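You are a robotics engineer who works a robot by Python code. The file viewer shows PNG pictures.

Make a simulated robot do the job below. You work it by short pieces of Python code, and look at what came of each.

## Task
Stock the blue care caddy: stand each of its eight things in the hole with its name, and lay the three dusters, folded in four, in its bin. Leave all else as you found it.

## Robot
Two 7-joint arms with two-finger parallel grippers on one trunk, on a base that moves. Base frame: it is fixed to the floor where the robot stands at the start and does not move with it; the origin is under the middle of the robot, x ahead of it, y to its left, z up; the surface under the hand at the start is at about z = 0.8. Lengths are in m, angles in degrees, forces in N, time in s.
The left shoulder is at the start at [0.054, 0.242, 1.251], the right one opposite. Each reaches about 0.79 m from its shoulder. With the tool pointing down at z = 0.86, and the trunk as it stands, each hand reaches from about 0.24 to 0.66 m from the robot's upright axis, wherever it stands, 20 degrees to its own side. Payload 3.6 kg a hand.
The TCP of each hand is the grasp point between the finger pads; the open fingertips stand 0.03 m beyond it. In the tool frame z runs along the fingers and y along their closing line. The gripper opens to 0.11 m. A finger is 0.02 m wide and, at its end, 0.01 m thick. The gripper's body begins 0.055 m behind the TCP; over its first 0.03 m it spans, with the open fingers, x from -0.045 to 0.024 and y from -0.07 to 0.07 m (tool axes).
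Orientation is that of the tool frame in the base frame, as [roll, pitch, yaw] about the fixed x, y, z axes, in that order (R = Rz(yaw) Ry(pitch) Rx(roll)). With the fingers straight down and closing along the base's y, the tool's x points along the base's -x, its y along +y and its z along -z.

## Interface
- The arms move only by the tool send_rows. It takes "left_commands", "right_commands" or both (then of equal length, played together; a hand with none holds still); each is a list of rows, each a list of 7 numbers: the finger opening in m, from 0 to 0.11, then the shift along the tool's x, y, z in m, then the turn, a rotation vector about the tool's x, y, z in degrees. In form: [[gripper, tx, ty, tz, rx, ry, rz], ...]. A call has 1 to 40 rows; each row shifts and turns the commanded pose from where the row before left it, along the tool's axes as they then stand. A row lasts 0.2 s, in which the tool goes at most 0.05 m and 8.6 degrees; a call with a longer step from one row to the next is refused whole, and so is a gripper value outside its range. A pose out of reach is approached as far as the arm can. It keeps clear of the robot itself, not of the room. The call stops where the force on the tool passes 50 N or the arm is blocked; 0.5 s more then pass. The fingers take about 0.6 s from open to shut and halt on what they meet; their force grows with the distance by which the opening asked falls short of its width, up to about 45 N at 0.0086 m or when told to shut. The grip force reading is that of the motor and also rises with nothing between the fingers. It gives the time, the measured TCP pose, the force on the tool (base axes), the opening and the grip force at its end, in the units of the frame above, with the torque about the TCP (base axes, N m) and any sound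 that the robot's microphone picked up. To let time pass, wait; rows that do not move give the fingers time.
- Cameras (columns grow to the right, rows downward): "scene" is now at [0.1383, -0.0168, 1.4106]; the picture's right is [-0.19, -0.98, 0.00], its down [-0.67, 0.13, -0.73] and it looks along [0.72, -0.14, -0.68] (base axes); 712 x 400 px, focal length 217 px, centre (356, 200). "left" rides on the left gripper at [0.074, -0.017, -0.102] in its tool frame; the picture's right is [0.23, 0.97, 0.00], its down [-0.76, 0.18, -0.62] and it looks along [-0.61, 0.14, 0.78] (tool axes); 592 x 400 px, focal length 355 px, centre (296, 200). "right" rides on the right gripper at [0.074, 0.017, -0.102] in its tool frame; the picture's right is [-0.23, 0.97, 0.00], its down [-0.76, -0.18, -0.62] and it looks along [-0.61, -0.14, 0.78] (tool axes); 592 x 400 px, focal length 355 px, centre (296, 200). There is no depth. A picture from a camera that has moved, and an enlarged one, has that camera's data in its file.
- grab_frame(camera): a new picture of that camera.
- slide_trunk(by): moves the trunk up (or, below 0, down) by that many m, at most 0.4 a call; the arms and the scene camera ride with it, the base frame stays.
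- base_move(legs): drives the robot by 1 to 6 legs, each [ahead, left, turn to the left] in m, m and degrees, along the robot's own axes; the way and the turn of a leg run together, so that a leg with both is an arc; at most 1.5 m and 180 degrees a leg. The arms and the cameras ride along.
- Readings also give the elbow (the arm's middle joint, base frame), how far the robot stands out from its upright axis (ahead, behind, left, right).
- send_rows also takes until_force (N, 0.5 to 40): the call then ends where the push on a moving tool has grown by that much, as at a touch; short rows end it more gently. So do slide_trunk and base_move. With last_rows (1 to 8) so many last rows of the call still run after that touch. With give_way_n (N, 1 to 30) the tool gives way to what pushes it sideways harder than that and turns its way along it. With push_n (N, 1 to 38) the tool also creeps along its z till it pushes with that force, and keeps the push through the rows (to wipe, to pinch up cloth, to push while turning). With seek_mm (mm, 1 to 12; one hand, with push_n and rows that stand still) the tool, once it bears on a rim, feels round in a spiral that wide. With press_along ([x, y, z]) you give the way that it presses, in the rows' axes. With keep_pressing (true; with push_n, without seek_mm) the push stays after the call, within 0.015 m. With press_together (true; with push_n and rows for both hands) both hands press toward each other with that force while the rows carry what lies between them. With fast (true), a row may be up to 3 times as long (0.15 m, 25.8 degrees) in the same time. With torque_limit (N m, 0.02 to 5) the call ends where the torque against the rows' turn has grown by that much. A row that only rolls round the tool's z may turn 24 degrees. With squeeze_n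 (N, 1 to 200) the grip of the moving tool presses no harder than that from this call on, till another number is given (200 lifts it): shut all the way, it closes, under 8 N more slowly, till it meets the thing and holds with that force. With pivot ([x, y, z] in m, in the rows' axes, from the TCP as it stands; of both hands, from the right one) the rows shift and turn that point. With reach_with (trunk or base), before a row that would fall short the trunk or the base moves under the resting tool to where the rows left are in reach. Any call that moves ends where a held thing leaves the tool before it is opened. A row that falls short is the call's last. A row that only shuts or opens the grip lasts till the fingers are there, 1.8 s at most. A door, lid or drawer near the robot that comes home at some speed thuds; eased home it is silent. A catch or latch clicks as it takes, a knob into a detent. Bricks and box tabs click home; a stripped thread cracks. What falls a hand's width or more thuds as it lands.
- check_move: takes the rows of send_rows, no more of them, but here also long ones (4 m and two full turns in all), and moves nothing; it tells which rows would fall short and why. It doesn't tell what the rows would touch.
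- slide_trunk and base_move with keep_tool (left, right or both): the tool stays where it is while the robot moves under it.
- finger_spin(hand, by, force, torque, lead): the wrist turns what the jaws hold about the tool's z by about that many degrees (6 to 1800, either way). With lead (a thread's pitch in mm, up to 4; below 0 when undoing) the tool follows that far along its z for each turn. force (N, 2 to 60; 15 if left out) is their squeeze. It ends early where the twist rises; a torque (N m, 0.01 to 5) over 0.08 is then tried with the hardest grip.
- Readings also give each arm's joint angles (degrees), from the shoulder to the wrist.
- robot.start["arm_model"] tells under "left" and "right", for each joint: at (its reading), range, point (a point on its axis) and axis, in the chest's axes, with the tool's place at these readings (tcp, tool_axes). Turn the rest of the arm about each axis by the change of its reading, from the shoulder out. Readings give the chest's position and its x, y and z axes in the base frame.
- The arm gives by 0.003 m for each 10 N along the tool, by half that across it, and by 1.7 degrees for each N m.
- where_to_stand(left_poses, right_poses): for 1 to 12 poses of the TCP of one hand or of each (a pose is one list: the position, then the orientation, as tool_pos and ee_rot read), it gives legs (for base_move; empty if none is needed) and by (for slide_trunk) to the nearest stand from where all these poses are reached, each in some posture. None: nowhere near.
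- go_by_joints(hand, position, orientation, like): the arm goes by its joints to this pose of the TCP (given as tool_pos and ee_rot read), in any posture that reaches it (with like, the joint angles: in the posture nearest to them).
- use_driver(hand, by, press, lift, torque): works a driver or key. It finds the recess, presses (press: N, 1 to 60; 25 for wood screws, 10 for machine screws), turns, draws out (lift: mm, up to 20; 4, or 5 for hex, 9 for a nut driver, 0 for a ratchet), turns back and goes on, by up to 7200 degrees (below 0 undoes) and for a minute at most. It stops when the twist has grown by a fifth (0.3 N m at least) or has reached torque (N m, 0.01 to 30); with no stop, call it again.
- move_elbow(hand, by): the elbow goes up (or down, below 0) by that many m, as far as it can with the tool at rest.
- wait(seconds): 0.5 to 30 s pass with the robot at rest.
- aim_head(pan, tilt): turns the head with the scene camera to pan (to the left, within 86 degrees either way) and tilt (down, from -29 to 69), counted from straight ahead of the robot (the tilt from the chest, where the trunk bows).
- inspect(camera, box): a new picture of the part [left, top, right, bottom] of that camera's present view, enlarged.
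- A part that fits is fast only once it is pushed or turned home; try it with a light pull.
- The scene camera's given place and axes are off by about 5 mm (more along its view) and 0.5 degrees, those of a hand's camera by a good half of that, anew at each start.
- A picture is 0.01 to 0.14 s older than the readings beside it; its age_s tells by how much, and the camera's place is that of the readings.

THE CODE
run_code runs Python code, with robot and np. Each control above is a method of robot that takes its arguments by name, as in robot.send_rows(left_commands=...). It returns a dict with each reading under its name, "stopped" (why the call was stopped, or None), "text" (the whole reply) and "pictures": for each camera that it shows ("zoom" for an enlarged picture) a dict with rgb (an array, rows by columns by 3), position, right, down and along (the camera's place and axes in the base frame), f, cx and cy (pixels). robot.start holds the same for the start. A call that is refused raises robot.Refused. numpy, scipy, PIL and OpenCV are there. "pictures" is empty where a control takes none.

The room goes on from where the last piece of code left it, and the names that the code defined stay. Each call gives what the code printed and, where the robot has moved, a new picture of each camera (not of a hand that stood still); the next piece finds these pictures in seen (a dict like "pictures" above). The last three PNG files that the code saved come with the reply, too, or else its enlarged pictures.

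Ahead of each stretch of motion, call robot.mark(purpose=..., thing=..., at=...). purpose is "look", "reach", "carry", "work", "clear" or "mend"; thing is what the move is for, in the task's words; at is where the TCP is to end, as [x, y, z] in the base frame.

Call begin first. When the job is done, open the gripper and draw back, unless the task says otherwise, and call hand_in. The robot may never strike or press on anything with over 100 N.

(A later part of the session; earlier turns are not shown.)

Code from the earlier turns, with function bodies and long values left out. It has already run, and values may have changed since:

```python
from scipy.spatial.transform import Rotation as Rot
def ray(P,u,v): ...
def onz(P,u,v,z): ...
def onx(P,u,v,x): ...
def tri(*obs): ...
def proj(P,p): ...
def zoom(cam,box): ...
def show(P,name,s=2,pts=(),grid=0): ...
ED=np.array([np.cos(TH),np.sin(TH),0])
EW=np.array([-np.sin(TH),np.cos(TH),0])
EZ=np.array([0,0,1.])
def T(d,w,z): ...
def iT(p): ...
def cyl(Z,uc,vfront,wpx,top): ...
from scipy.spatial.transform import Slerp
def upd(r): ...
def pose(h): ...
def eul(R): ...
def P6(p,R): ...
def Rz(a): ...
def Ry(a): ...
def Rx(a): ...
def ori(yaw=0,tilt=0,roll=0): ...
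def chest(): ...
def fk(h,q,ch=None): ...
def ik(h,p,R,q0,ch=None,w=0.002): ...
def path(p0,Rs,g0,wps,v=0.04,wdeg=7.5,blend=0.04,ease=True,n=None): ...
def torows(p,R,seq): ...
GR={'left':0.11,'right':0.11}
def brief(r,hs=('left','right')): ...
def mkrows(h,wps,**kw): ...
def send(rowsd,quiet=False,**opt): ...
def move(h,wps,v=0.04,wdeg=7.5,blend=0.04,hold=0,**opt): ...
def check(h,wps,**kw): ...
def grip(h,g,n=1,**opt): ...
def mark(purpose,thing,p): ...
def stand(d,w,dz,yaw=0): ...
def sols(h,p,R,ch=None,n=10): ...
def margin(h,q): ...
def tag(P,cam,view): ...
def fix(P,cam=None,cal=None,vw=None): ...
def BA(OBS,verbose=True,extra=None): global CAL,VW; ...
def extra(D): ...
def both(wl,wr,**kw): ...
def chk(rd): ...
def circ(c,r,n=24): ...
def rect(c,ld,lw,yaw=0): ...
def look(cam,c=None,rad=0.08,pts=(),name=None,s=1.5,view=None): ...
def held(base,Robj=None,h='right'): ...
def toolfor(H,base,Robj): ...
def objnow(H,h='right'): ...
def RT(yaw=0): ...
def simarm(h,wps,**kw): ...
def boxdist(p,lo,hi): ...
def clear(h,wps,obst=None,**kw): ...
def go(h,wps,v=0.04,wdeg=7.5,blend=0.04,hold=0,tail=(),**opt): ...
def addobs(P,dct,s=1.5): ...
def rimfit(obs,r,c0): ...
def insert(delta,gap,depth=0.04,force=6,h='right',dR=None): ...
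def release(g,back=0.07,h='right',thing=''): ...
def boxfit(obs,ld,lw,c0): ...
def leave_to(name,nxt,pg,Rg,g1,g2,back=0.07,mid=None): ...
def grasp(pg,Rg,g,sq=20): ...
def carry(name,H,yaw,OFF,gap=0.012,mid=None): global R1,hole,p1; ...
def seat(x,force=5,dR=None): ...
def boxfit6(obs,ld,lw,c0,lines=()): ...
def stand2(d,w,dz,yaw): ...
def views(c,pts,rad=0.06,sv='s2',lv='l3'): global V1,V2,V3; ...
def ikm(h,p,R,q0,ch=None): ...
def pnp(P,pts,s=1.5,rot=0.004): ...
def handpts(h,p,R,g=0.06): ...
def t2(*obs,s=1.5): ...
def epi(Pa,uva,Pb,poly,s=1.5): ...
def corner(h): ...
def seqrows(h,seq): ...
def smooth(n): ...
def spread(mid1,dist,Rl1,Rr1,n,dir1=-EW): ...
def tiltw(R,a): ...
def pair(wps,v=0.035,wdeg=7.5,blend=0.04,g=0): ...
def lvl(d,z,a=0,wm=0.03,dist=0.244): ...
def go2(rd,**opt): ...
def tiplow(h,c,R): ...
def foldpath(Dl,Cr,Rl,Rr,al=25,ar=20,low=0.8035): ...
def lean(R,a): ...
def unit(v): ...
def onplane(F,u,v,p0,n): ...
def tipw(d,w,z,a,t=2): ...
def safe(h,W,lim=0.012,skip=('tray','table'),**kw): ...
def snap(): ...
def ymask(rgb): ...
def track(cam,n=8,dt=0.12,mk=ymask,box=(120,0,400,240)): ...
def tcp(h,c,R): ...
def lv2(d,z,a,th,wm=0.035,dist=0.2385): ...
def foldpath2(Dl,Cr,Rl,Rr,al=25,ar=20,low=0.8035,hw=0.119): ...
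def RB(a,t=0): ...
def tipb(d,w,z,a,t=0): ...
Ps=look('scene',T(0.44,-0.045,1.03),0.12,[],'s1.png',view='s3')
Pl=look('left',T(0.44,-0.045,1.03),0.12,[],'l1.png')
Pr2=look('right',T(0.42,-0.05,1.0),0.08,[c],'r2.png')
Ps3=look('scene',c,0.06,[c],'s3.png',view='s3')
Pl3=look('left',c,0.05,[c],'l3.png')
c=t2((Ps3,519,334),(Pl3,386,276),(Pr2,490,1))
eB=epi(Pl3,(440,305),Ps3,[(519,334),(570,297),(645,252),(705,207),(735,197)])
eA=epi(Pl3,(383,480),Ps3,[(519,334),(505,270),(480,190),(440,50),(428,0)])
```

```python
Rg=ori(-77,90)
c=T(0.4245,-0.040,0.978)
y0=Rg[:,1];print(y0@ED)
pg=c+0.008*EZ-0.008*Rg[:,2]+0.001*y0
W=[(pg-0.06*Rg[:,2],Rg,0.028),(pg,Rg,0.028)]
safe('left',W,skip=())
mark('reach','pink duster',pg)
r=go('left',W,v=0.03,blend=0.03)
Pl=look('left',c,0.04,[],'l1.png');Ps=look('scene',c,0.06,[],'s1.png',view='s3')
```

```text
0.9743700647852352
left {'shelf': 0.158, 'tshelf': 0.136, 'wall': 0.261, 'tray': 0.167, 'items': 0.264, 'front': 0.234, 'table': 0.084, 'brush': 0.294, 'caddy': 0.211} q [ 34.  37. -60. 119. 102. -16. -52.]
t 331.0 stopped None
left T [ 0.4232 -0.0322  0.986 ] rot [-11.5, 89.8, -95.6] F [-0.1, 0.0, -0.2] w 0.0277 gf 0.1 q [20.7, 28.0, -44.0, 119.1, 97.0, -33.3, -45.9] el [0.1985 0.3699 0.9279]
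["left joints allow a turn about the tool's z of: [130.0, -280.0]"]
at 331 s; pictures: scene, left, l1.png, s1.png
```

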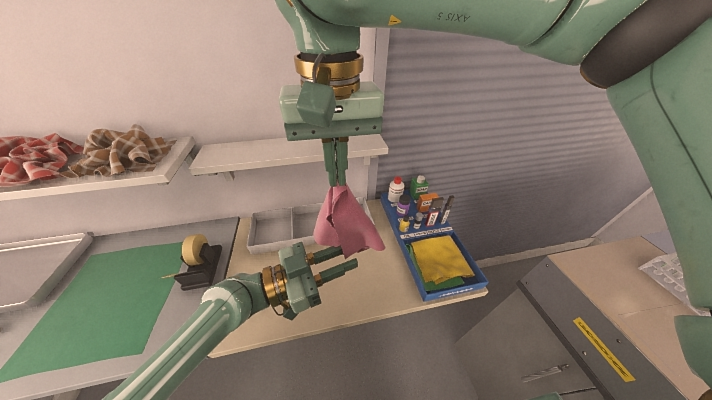

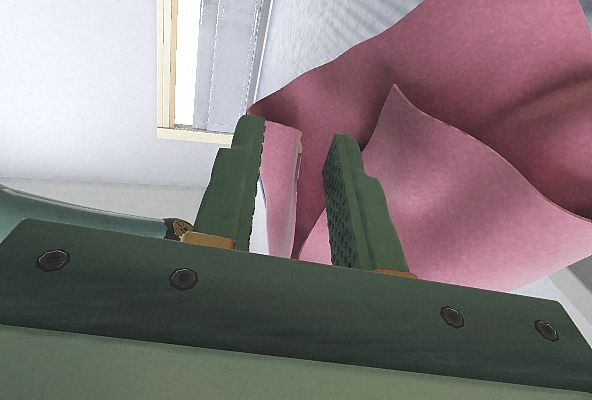

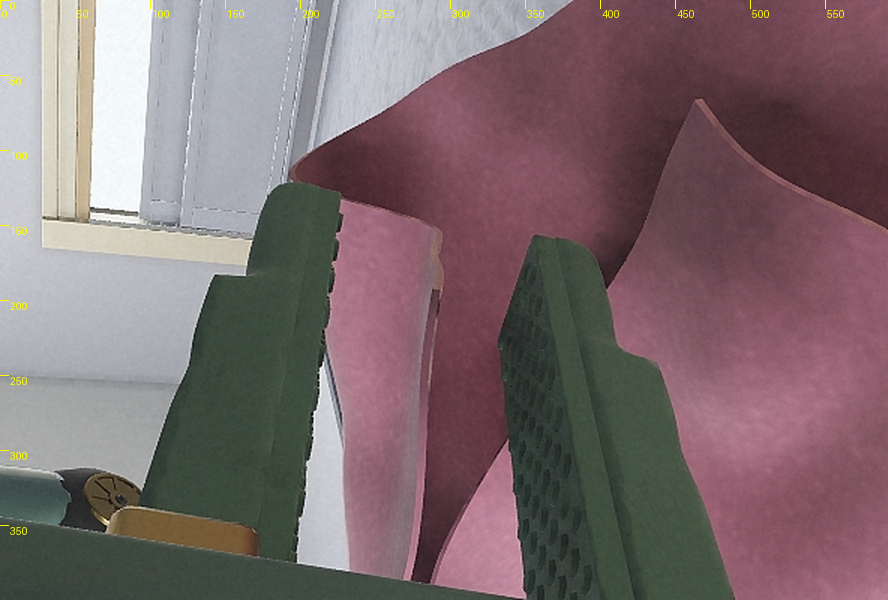

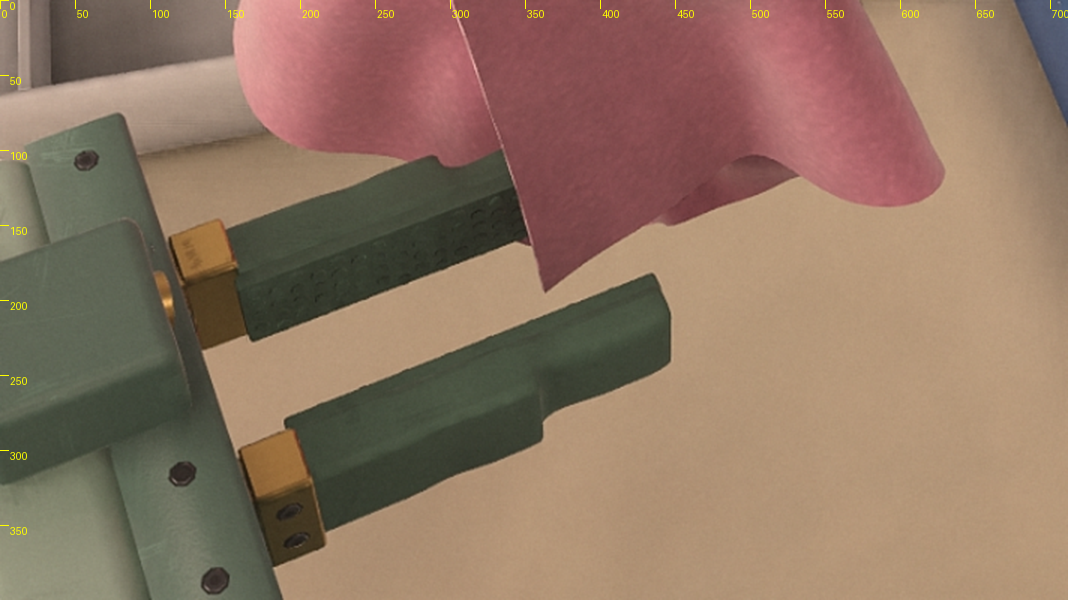

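```python
c=t2((Ps,545,292),(Pl,437,290));p,R=pose('left');print(R.T@(c-p))
r=grip('left',0,squeeze_n=200)
CT={'left':np.array([0.004,0,0.011]),'right':np.array([0,0,0.028])}
A,B=corner('left'),corner('right');print(iT(A),iT(B),np.linalg.norm(A-B))
Rl2=ori(-180,0);Rr2=ori(-272,70)
A2=T(0.455,0.085,1.175);B2=A2+0.17*unit(T(-0.02,-0.45,-0.89)-T(0,0,0));print(iT(B2))
rd=spread((A2+B2)/2,0.17,Rl2,Rr2,20,dir1=unit(B2-A2));chk(rd)
print(max(np.linalg.norm(x[4:]) for x in rd['left']),max(np.linalg.norm(x[4:]) for x in rd['right']),max(np.linalg.norm(x[1:4]) for x in rd['left']))
```

```text
[ 0.4252 -0.0434  0.9791] [0.0005, 0.0005]
[ 0.00693936 -0.0005702   0.01137762]
t 331.5 stopped None
left T [ 0.4239 -0.0321  0.9854] rot [-15.3, 89.9, -99.4] F [0.0, -0.2, -0.2] w 0.0017 gf 44.7 q [20.8, 28.0, -43.9, 118.9, 97.2, -33.4, -46.1] el [0.1985 0.3699 0.9279]
["left joints allow a turn about the tool's z of: [130.0, -280.0]"]
[ 0.4263 -0.0428  0.9814] [ 0.4597 -0.0446  1.154 ] 0.17579094894999026
[0.4516 0.0083 1.0233]
every row is in reach
6.72477457090463 5.6759070842660035 0.01691738495524015
at 332 s; pictures: scene, left
```

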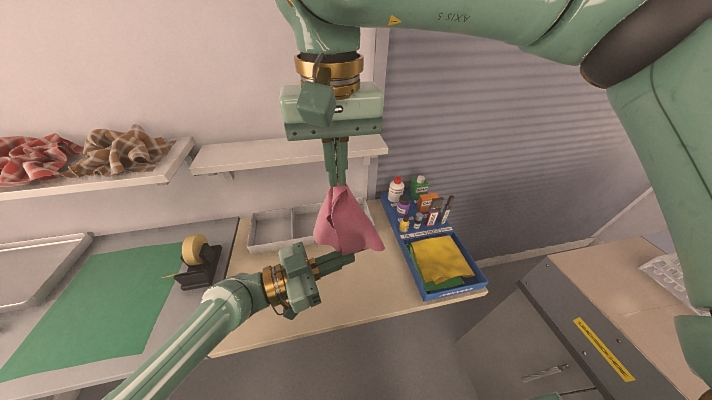

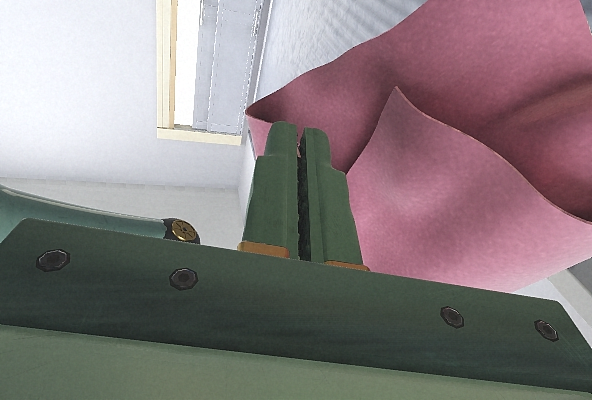

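```python
A2=T(0.455,0.085,1.168);B2=A2+0.17*unit(T(-0.03,-0.35,-0.935)-T(0,0,0))
rd=spread((A2+B2)/2,0.17,Rl2,Rr2,17,dir1=unit(B2-A2))
pr_end=B2-Rr2@CT['right']
back=torows(pr_end,Rr2,[(pr_end,Rr2,0.014),(pr_end-0.006*Rr2[:,2],Rr2,0.028),(T(0.452,-0.035,1.005),ori(-272,76),0.028),(T(0.455,-0.062,0.98),ori(-272,81),0.028),(T(0.455,-0.072,0.965),ori(-272,84),0.028)])
rd['right']+=back;rd['left']+=[[0,0,0,0,0,0,0] for _ in back]
print(iT(pr_end))
safe('right',[(pr_end,Rr2,0),(T(0.455,-0.072,0.965),ori(-272,84),0.028)],skip=());safe('left',[(A2-Rl2@CT['left'],Rl2,0)],skip=())
mark('carry','pink duster',A2-Rl2@CT['left'])
r=go2(rd)
upd(robot.wait(seconds=1.5))
Pr=look('right',None,name='r1.png');Ps=look('scene',T(0.455,0.07,1.0),0.16,[],'s1.png',view='s3');Pl=look('left',None,name='l1.png')
```

```text
[ 4.4900e-01 -9.0000e-04  1.0184e+00]
right {'shelf': 0.151, 'tshelf': 0.297, 'wall': 0.252, 'tray': 0.146, 'items': 0.148, 'front': 0.109, 'table': 0.075, 'brush': 0.1, 'caddy': 0.045} q [ 35.  46. -50. 108. 144. -50. -70.]
left {'shelf': 0.131, 'tshelf': 0.122, 'wall': 0.204, 'tray': 0.191, 'items': 0.267, 'front': 0.238, 'table': 0.092, 'brush': 0.297, 'caddy': 0.217} q [ 121.   28.  -87.  106.  155. -121.  -58.]
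t 334.9 stopped stopped in row 15 (right hand): the held thing left the tool; the commanded pose is now the measured one
left T [0.4361 0.0953 1.156 ] rot [168.8, 10.8, 4.5] F [-0.3, 0.3, -0.7] w 0.0017 gf 45.6 q [100.1, 33.9, -66.4, 110.4, 156.2, -125.7, -40.7] el [0.386  0.3929 1.224 ]
right T [ 0.4572 -0.0388  1.0411] rot [165.3, 59.5, -124.4] F [0.5, 0.1, -0.3] w 0.0 gf 0.1 q [53.3, 44.1, -51.5, 125.9, 97.3, -59.9, 9.1] el [ 0.2943 -0.4425  1.046 ]
["left joints allow a turn about the tool's z of: [150.0, -250.0]", "right joints allow a turn about the tool's z of: [160.0, -180.0]", 'stopped in row 15 (right hand): the held thing left the tool; the commanded pose is now the measured one']
at 338 s; pictures: scene, right, left, r1.png, s1.png, l1.png
```

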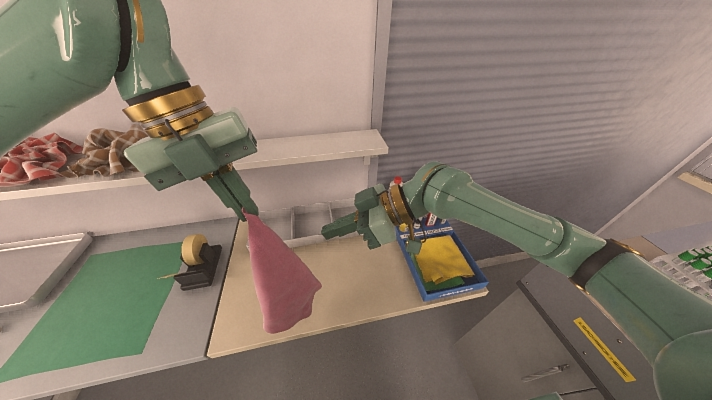

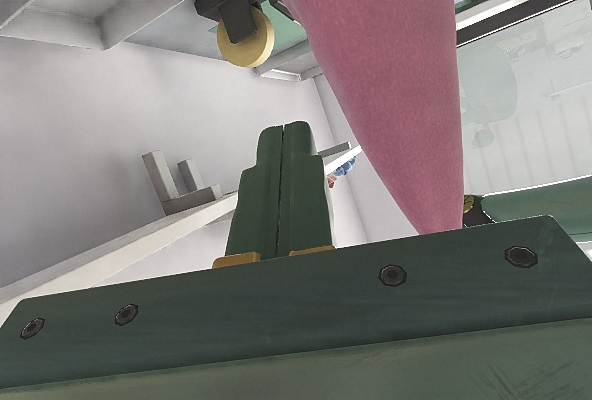

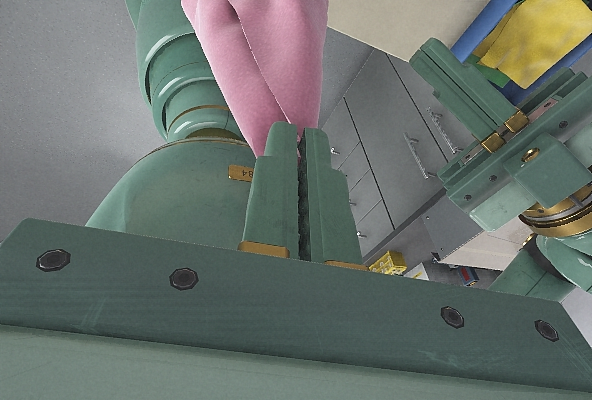

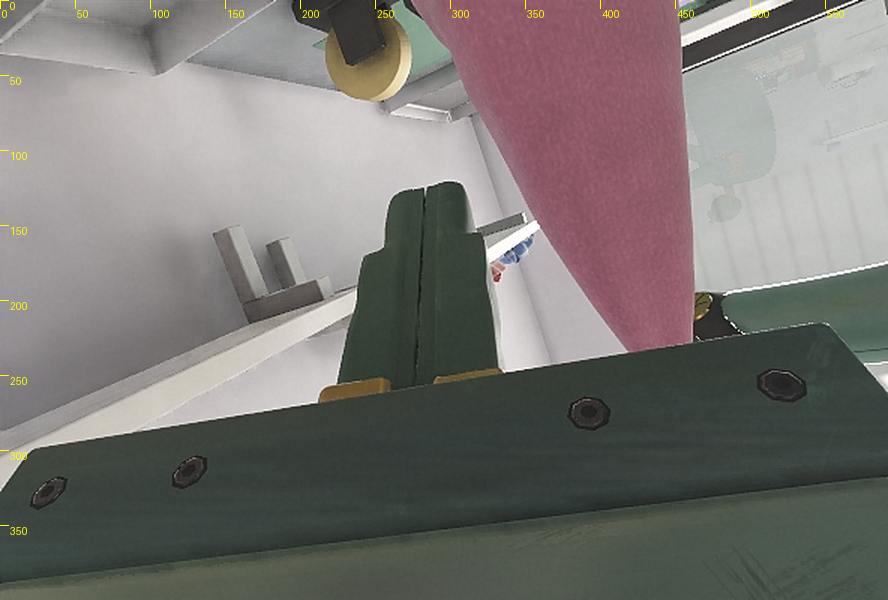

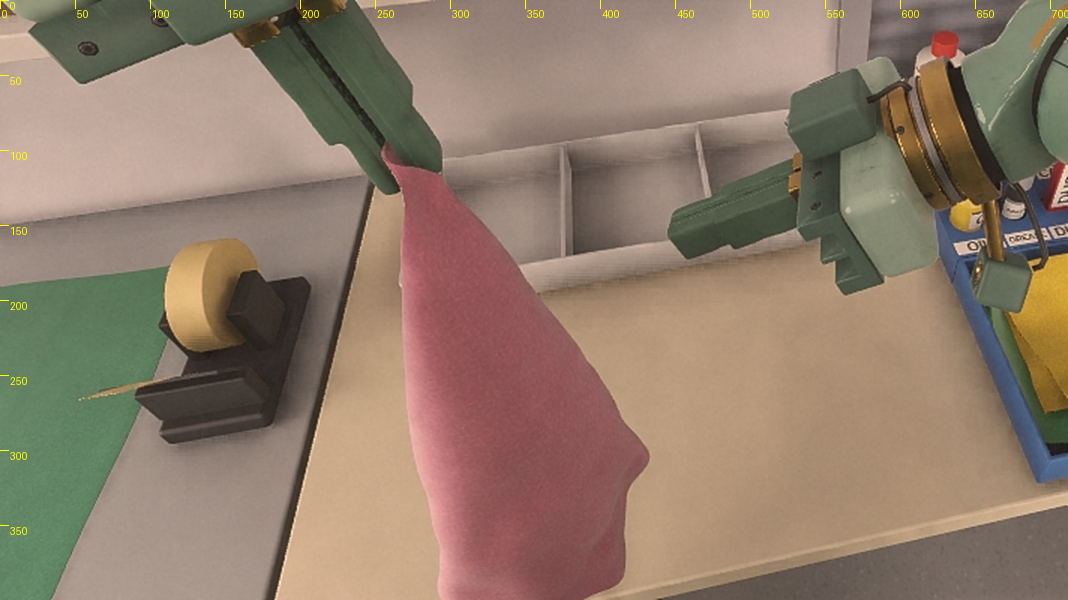

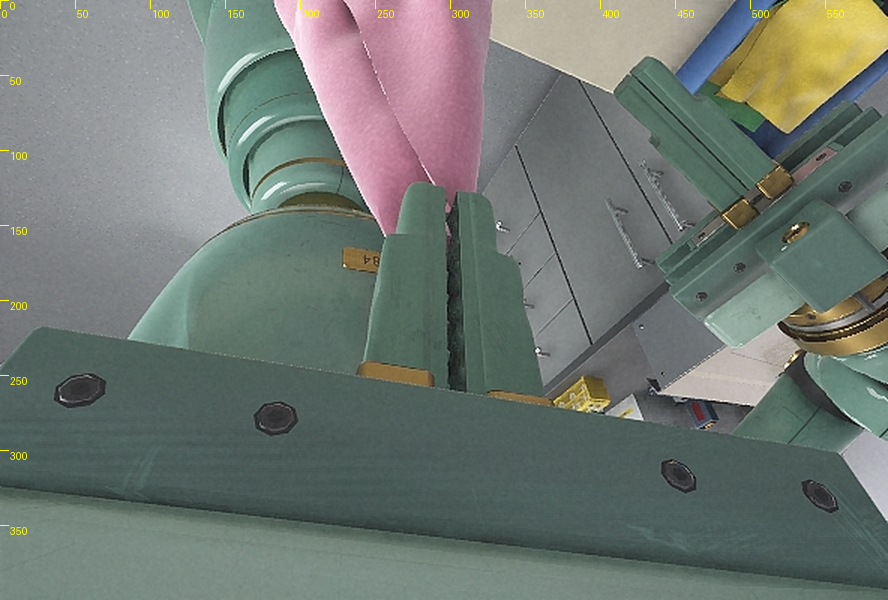

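```python
GR['right']=0;GR['left']=0
Pr=look('right',None,name='r1.png');Ps=look('scene',T(0.44,0.08,0.95),0.15,[],'s1.png',view='s3');Pl=look('left',None,name='l1.png')
p,R=pose('left');print([ (R[:,i]@ED,R[:,i]@EW,R[:,i]@EZ) for i in range(3)])
```

```text
[(np.float64(0.9622456014889125), np.float64(0.19577108023325993), np.float64(-0.1890954429898913)), (np.float64(0.23181180153864483), np.float64(-0.9535414446581165), np.float64(0.19241102355821457)), (np.float64(-0.14264182795606858), np.float64(-0.22898121639910632), np.float64(-0.9629231077576945))]
at 341 s; pictures: r1.png, s1.png, l1.png
```

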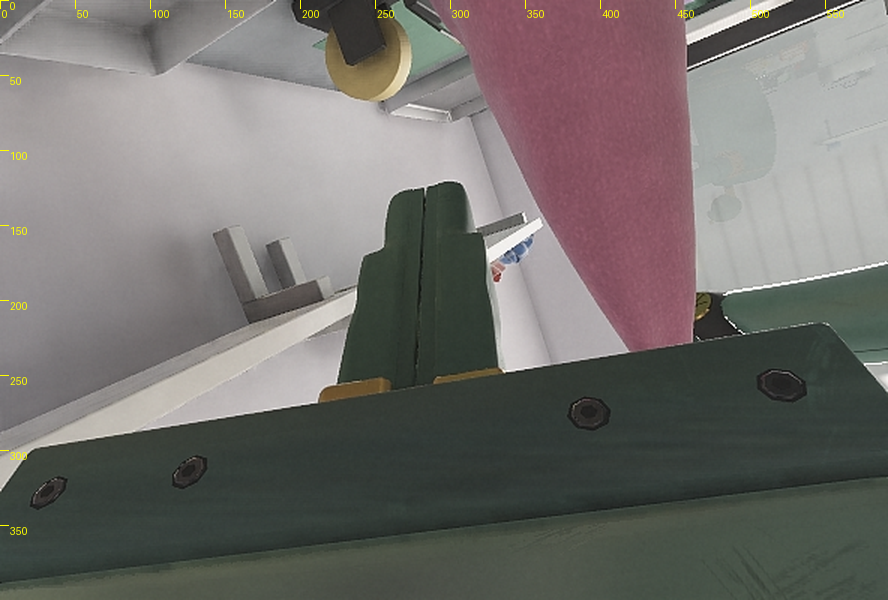

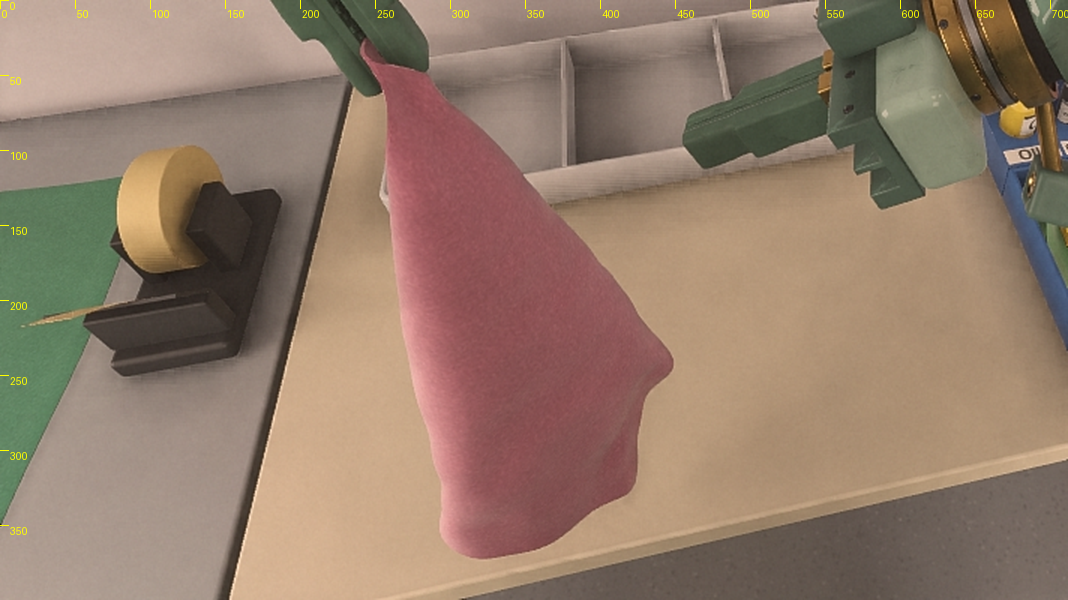

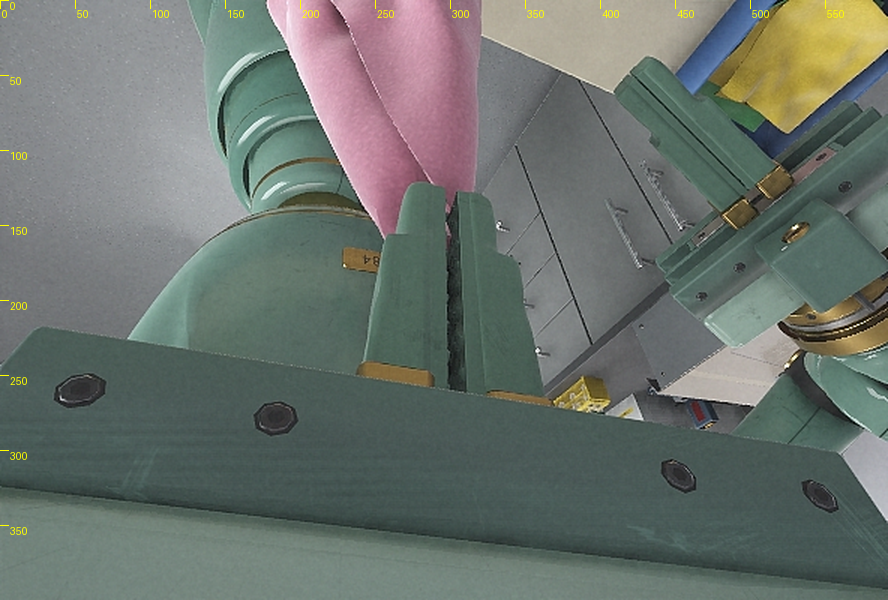

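```python
p,R=pose('left')
pe=T(0.465,0.085,1.178);Re=ori(-168,0)
sl=Slerp([0,1],Rot.from_matrix([R,Re]))
rl=torows(p,R,[(p+(pe-p)*t,sl(t).as_matrix(),0) for t in (0.2,0.55,0.87,1.0)])
n=13;s_=(1-np.cos(np.pi*np.arange(1,n+1)/n))/2*165
rl+=[[0,0,0,0,0,0,-float(a)] for a in np.diff(np.r_[0,s_])]
wr=[(T(0.43,-0.07,0.965),ori(-275,84),0.03)]
safe('right',wr,skip=())
rr=mkrows('right',wr,v=0.02,wdeg=5);rr+=[[0.03,0,0,0,0,0,0]]*(len(rl)-len(rr))
mark('carry','pink duster',pe)
r=go2({'left':rl,'right':rr})
upd(robot.wait(seconds=1.0))
Pr=look('right',None,name='r1.png');Ps=look('scene',T(0.45,0.08,1.0),0.16,[],'s1.png',view='s3')
```

```text
right {'shelf': 0.149, 'tshelf': 0.332, 'wall': 0.253, 'tray': 0.168, 'items': 0.174, 'front': 0.134, 'table': 0.075, 'brush': 0.132, 'caddy': 0.047} q [ 25.  46. -42. 115. 134. -46. -65.]
t 345.0 stopped None
left T [0.4649 0.0849 1.1783] rot [179.8, -0.1, 170.1] F [-0.7, 0.7, -0.3] w 0.0017 gf 44.8 q [143.5, 22.8, -115.4, 102.7, 158.7, -94.6, 92.0] el [0.3295 0.3377 1.4061]
right T [ 0.4304 -0.0698  0.9651] rot [-177.6, 84.1, -99.9] F [0.3, 0.5, 0.0] w 0.031 gf 0.0 q [20.1, 41.8, -34.9, 115.2, 128.7, -51.8, -59.3] el [ 0.1855 -0.4377  0.9681]
["left joints allow a turn about the tool's z of: [310.0, -90.0]", "right joints allow a turn about the tool's z of: [260.0, -140.0]"]
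at 346 s; pictures: scene, right, left, r1.png, s1.png
```

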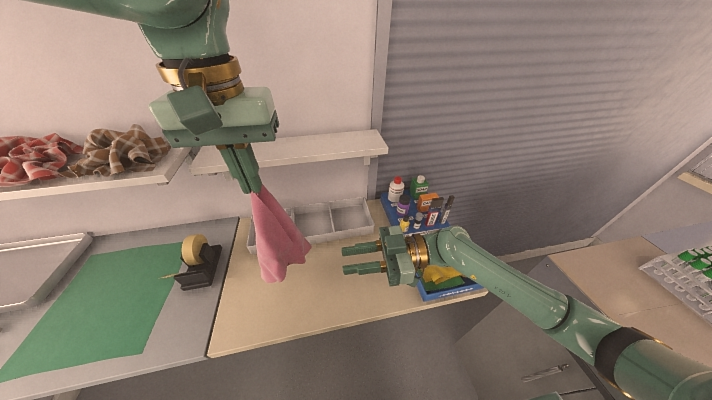

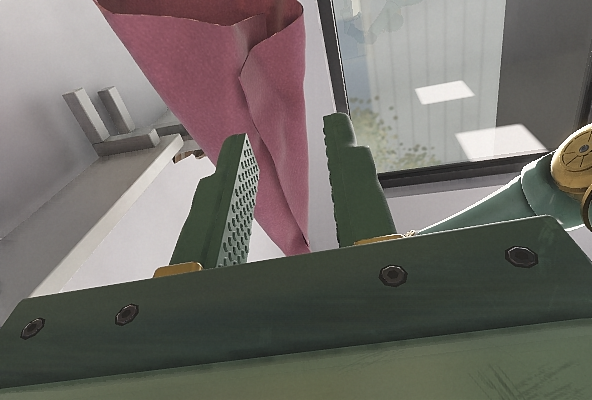

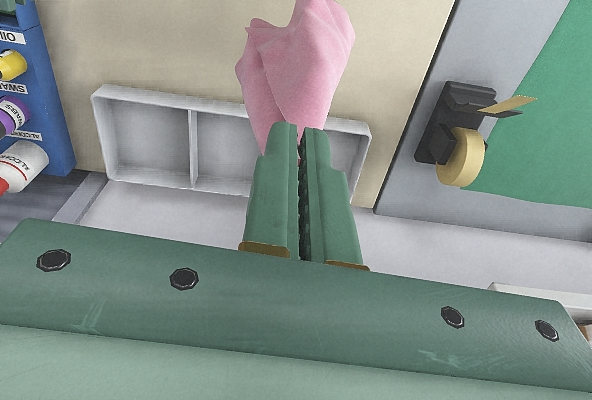

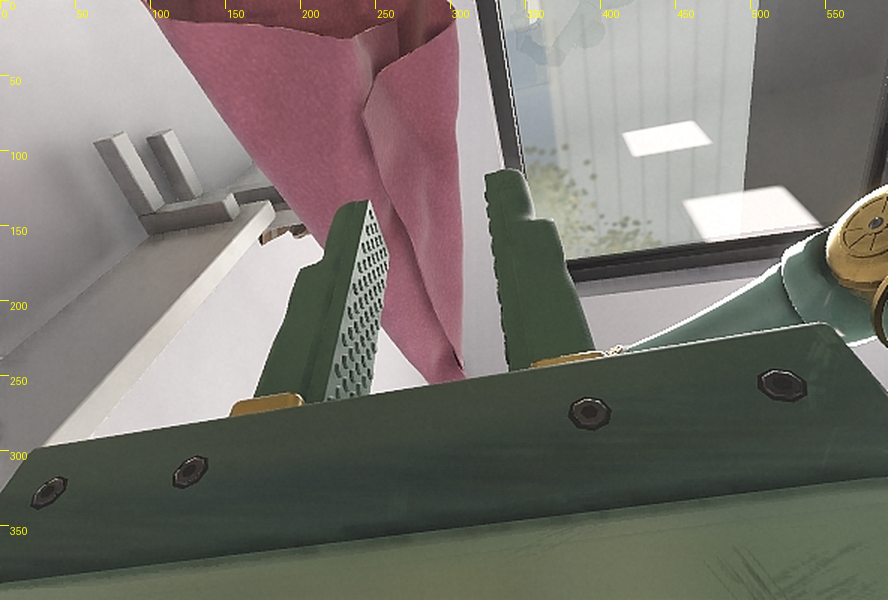

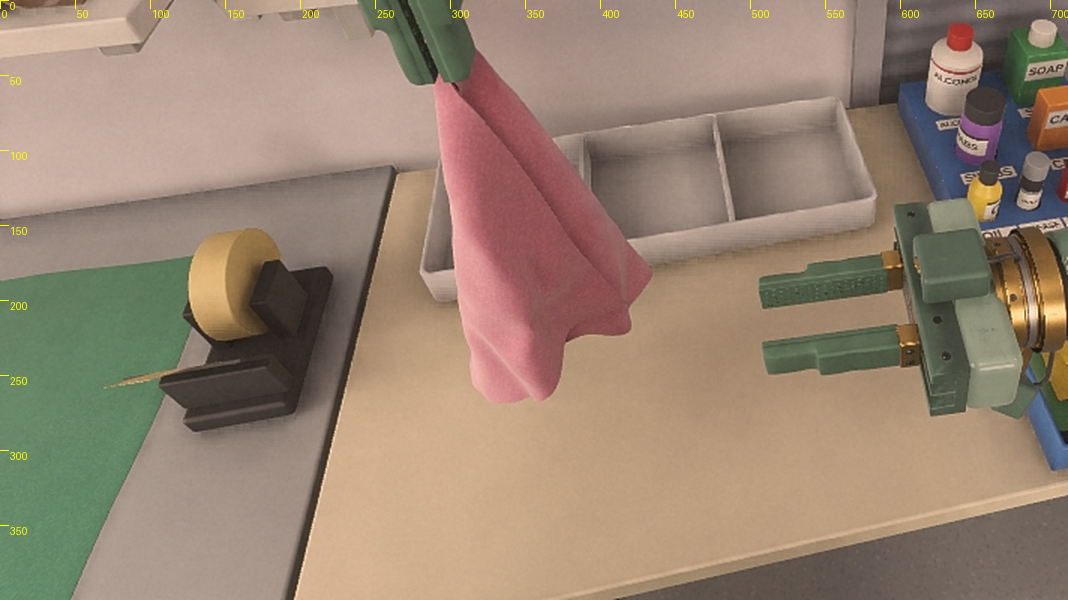

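```python
c0=T(0.45,0.03,0.95)
Pr=look('right',c0,0.05,name='r1.png');Ps=look('scene',c0,0.06,[],'s1.png',view='s3');Pl=look('left',c0,0.06,name='l1.png')
```

```text
at 346 s; pictures: r1.png, s1.png, l1.png
```

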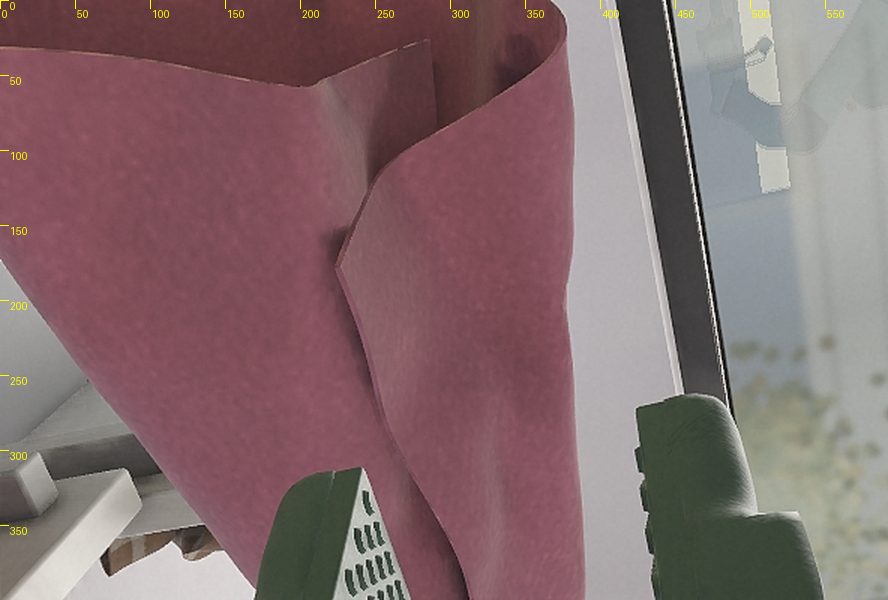

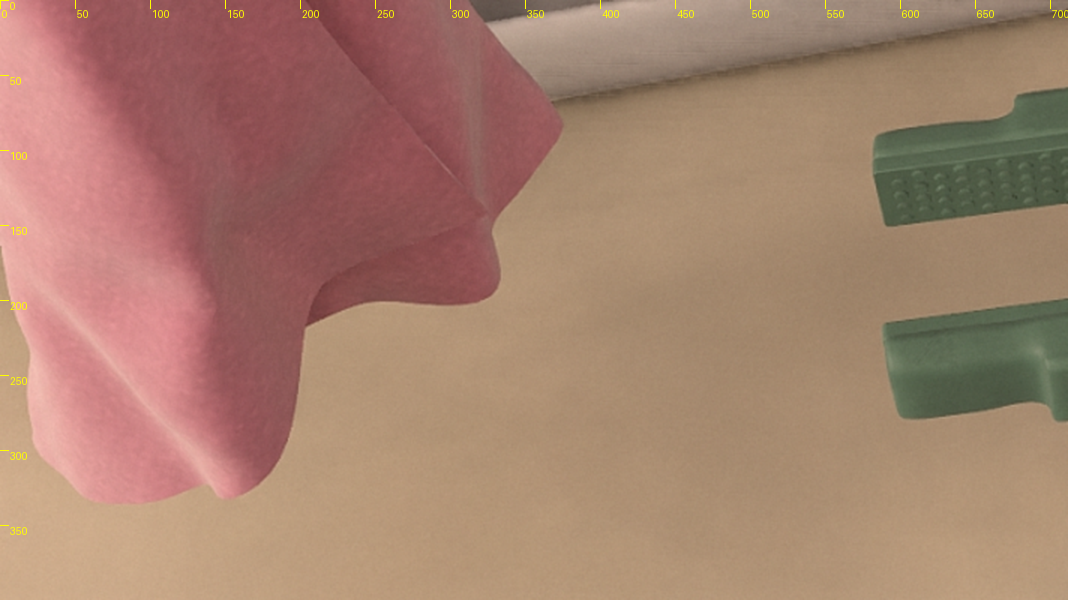

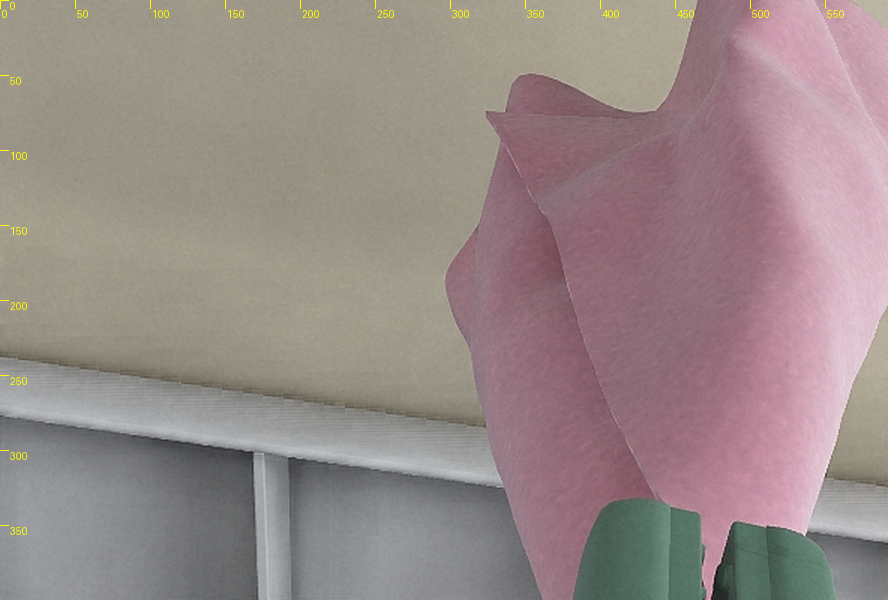

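```python
c=t2((Pr,339,266),(Ps,488,218),(Pl,487,112))
t2((Pr,339,266),(Ps,488,218))
eA=[epi(Pr,uv,Ps,[(488,218),(440,160),(390,103),(325,28)]) for uv in[(362,335),(385,420),(430,510)]]
eB=[epi(Pr,uv,Ps,[(488,218),(440,237),(380,255),(325,282),(305,325),(295,410),(270,475),(225,497)]) for uv in[(358,220),(380,172),(440,130),(520,80)]]
inn=[epi(Pr,uv,Ps,[(305,327),(370,302),(470,305),(500,285),(493,230),(563,127)]) for uv in[(428,41),(360,65),(305,86),(200,70),(100,55)]]
print('A',[(iT(x)-iT(c)).round(3) for x in eA]);print('B',[(iT(x)-iT(c)).round(3) for x in eB]);print('I',[(iT(x)-iT(c)).round(3) for x in inn])
print(np.linalg.norm(c-corner('left')))
```

```text
[0.4715 0.0403 0.9446] [0.0024, 0.0019, 0.0005]
[0.4713 0.0402 0.9445] [0.0022, 0.0022]
[0.4686 0.0394 0.9555] 0.0001 [481. 210.]
[0.4713 0.0459 0.9737] 0.0 [433. 152.]
[0.4693 0.0507 0.9953] 0.0 [388. 100.]
[0.4709 0.0644 0.9408] 0.0 [371. 260.]
[0.4675 0.0761 0.9351] 0.0001 [317. 298.]
[0.4546 0.0802 0.9307] 0.0001 [300. 369.]
[0.4383 0.0853 0.9261] 0.0 [276. 459.]
[0.461  0.0828 0.92  ] 0.0085 [305. 327.]
[0.4695 0.0827 0.918 ] 0.0023 [305. 327.]
[0.4754 0.0714 0.9172] 0.0001 [359. 306.]
[0.4832 0.0427 0.9092] 0.0 [498. 272.]
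[0.4993 0.0433 0.9036] 0.0002 [498. 223.]
A [array([-0.003, -0.001,  0.011]), array([-0.   ,  0.006,  0.029]), array([-0.002,  0.01 ,  0.051])]
B [array([-0.001,  0.024, -0.004]), array([-0.004,  0.036, -0.009]), array([-0.017,  0.04 , -0.014]), array([-0.033,  0.045, -0.018])]
I [array([-0.01 ,  0.042, -0.025]), array([-0.002,  0.042, -0.027]), array([ 0.004,  0.031, -0.027]), array([ 0.012,  0.002, -0.035]), array([ 0.028,  0.003, -0.041])]
0.22743102058132644
at 346 s; pictures: none, as the robot has not moved
```

```python
Rg=ori(-268,88)
pg=T(0.4665,0.032,0.951)
W=[(pg-0.04*Rg[:,2],Rg,0.02),(pg,Rg,0.02)]
safe('right',W,skip=())
mark('reach','pink duster',pg)
r=go('right',W,v=0.02,blend=0.025)
Pr=look('right',c,0.035,name='r1.png');Ps=look('scene',c,0.05,[],'s1.png',view='s3');Pl=look('left',c,0.05,name='l1.png')
```

```text
right {'shelf': 0.143, 'tshelf': 0.278, 'wall': 0.235, 'tray': 0.123, 'items': 0.128, 'front': 0.087, 'table': 0.053, 'brush': 0.112, 'caddy': 0.053} q [ 35.  25. -48.  96. 132. -54. -65.]
t 348.3 stopped None
right T [0.4654 0.032  0.9506] rot [171.6, 87.9, -102.9] F [0.2, 0.5, 0.1] w 0.0211 gf 0.1 q [31.9, 22.4, -43.7, 96.2, 128.7, -59.1, -61.0] el [ 0.2505 -0.342   0.9388]
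["right joints allow a turn about the tool's z of: [260.0, -130.0]"]
at 349 s; pictures: scene, right, r1.png, s1.png, l1.png
```

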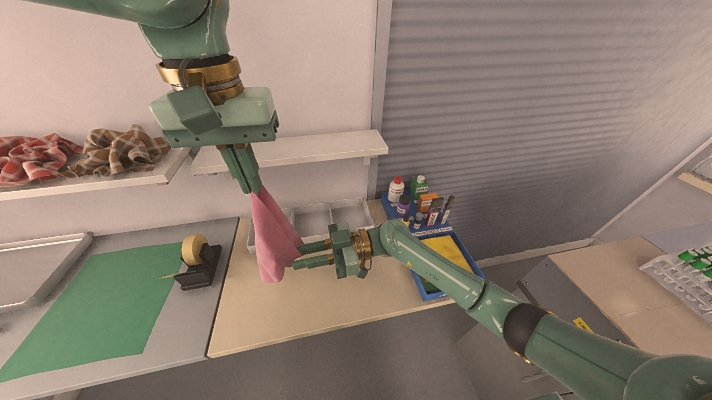

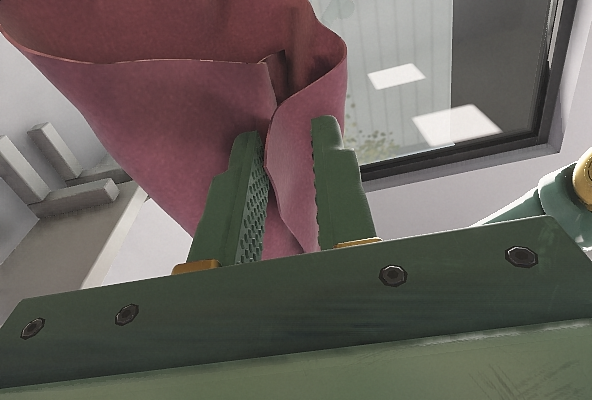

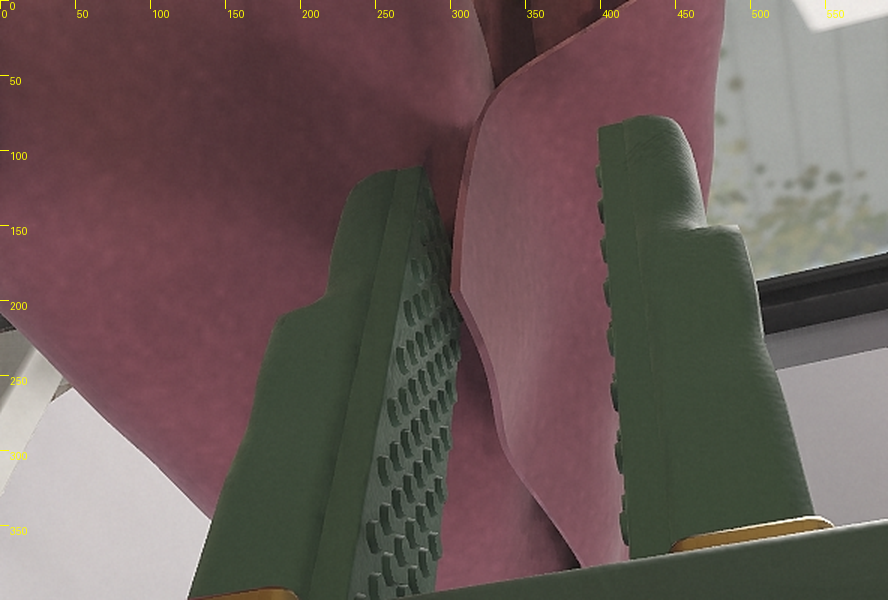

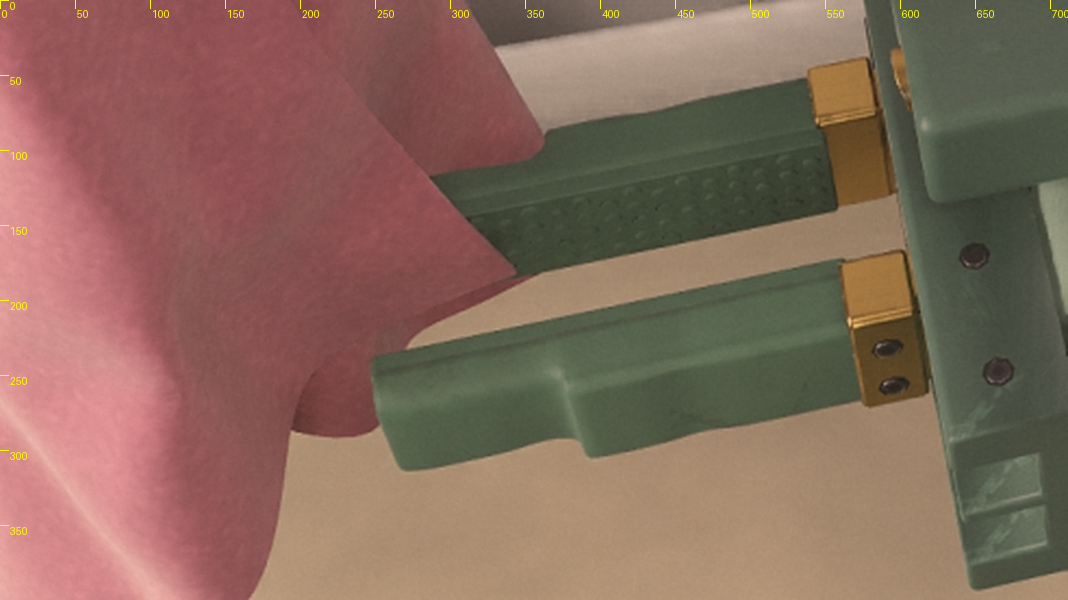

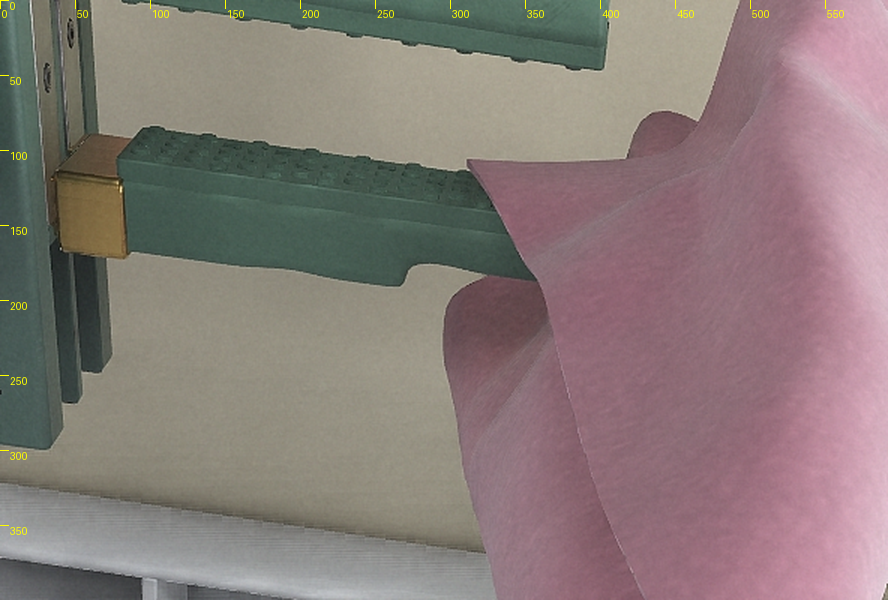

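```python
CT={'left':np.array([0.007,0,0.012]),'right':np.array([0.007,0,0.010])}
A2=T(0.455,0.105,1.17)
p,R=pose('left')
for h_,tl in[(-215,-55),(-200,-60),(-230,-50),(-190,-65)]:
    Re=ori(h_,tl)
    W=[(p,ori(-100,0),0),(p,ori(h_+10,0),0),(A2-Re@CT['left'],Re,0)]
    o=simarm('left',W);print(h_,tl,o[-1][0].round(),round(max(x[1] for x in o),4),min(margin('left',x[0]) for x in o).round(),iT(o[-1][2][5]))
    print(robot.check_move(left_commands=mkrows('left',W,wdeg=8.5)[:40])['text'])
```

```text
-215 -55 [ 129.   57. -100.  144.   85.  -66.  -96.] 0.0165 0.0 [0.3332 0.2007 1.2912]
left hand would fall short: row 32 (row 32: joint 4 at its end (1 is at the shoulder); short by 0.003 m and 3.0 degrees; the last pose is in reach with the trunk moved by -0.1 m; with reach_with the robot looks for a place from which the rows are in reach)
-200 -60 [ 170.   25. -140.  144.   66.  -46.  -52.] 0.0356 0.0 [0.3183 0.1516 1.2905]
left hand would fall short: row 30, 31 (row 30: joint 4 at its end (1 is at the shoulder); short by 0.007 m and 8.0 degrees; the last pose is in reach with the trunk moved by -0.15 m; with reach_with the robot looks for a place from which the rows are in reach)
-230 -50 [  91.   58.  -58.  141.  102.  -79. -122.] 0.0 3.0 [0.3526 0.227  1.2944]
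every row is in reach
-190 -65 [ 170.   12. -135.  144.   72.  -61.  -30.] 0.0402 0.0 [0.3009 0.1086 1.2735]
left hand would fall short: row 28, 29, 30 (row 28: joint 4 at its end (1 is at the shoulder); short by 0.003 m and 3.0 degrees; the last pose is in reach with the trunk moved by -0.15 m; with reach_with the robot looks for a place from which the rows are in reach)
at 349 s; pictures: scene
```

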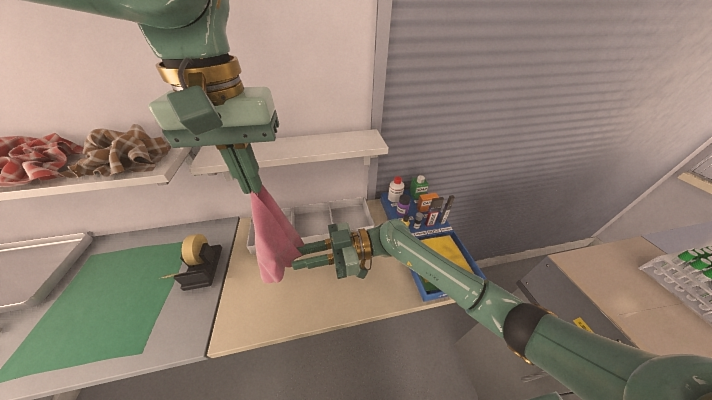

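```python
A2=T(0.475,0.105,1.172);Re=ori(-230,-50);pe=A2-Re@CT['left']
p,R=pose('left')
# roll profile, easing into the tilt
da=[4,9,14,18,21,22,22,22,21,19,16,12]
rl=[[0,0,0,0,0,0,0]]*2+[[0,0,0,0,0,0,float(a)] for a in da]
R1=R@Rz(sum(da));sl=Slerp([0,1],Rot.from_matrix([R1,Re]));ang=np.degrees(Rot.from_matrix(R1.T@Re).magnitude());print(ang)
st=np.array([8.4,8.2,7.8,7.3,6.6,5.8,4.8,3.8,2.7,1.4]);ts=np.cumsum(st)/st.sum();print(st*ang/st.sum())
rl+=torows(p,R1,[(p+(pe-p)*t,sl(t).as_matrix(),0) for t in ts])
wr=[(T(0.462,-0.01,0.953),ori(-270,87),0.026),(T(0.45,-0.045,0.958),ori(-273,85),0.028)]
rr=mkrows('right',wr,v=0.022);rr+=[[0.028,0,0,0,0,0,0]]*(len(rl)-len(rr))
mark('mend','pink duster',pe)
r=go2({'left':rl,'right':rr})
upd(robot.wait(seconds=1.0))
Pr=look('right',None,name='r1.png');Ps=look('scene',T(0.46,0.09,1.03),0.17,[],'s1.png',view='s3')
```

```text
56.58233602013277
[8.36781026 8.16857668 7.77010952 7.27202558 6.57470806 5.77777375
 4.78160586 3.78543797 2.6896533  1.39463504]
t 354.1 stopped None
left T [0.4665 0.1159 1.1745] rot [-179.9, -50.1, -57.1] F [-0.5, 0.1, -0.3] w 0.0017 gf 45.3 q [66.3, 39.6, -28.7, 136.5, 109.5, -111.0, -117.3] el [0.3394 0.4296 1.0921]
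right T [ 0.4501 -0.0449  0.9581] rot [-178.8, 85.0, -99.0] F [0.5, 0.7, 0.1] w 0.0271 gf 0.0 q [25.4, 36.3, -38.3, 108.6, 129.4, -54.6, -59.7] el [ 0.212  -0.4122  0.957 ]
["left joints allow a turn about the tool's z of: [60.0, -290.0]", "right joints allow a turn about the tool's z of: [260.0, -130.0]"]
at 356 s; pictures: scene, right, left, r1.png, s1.png
```

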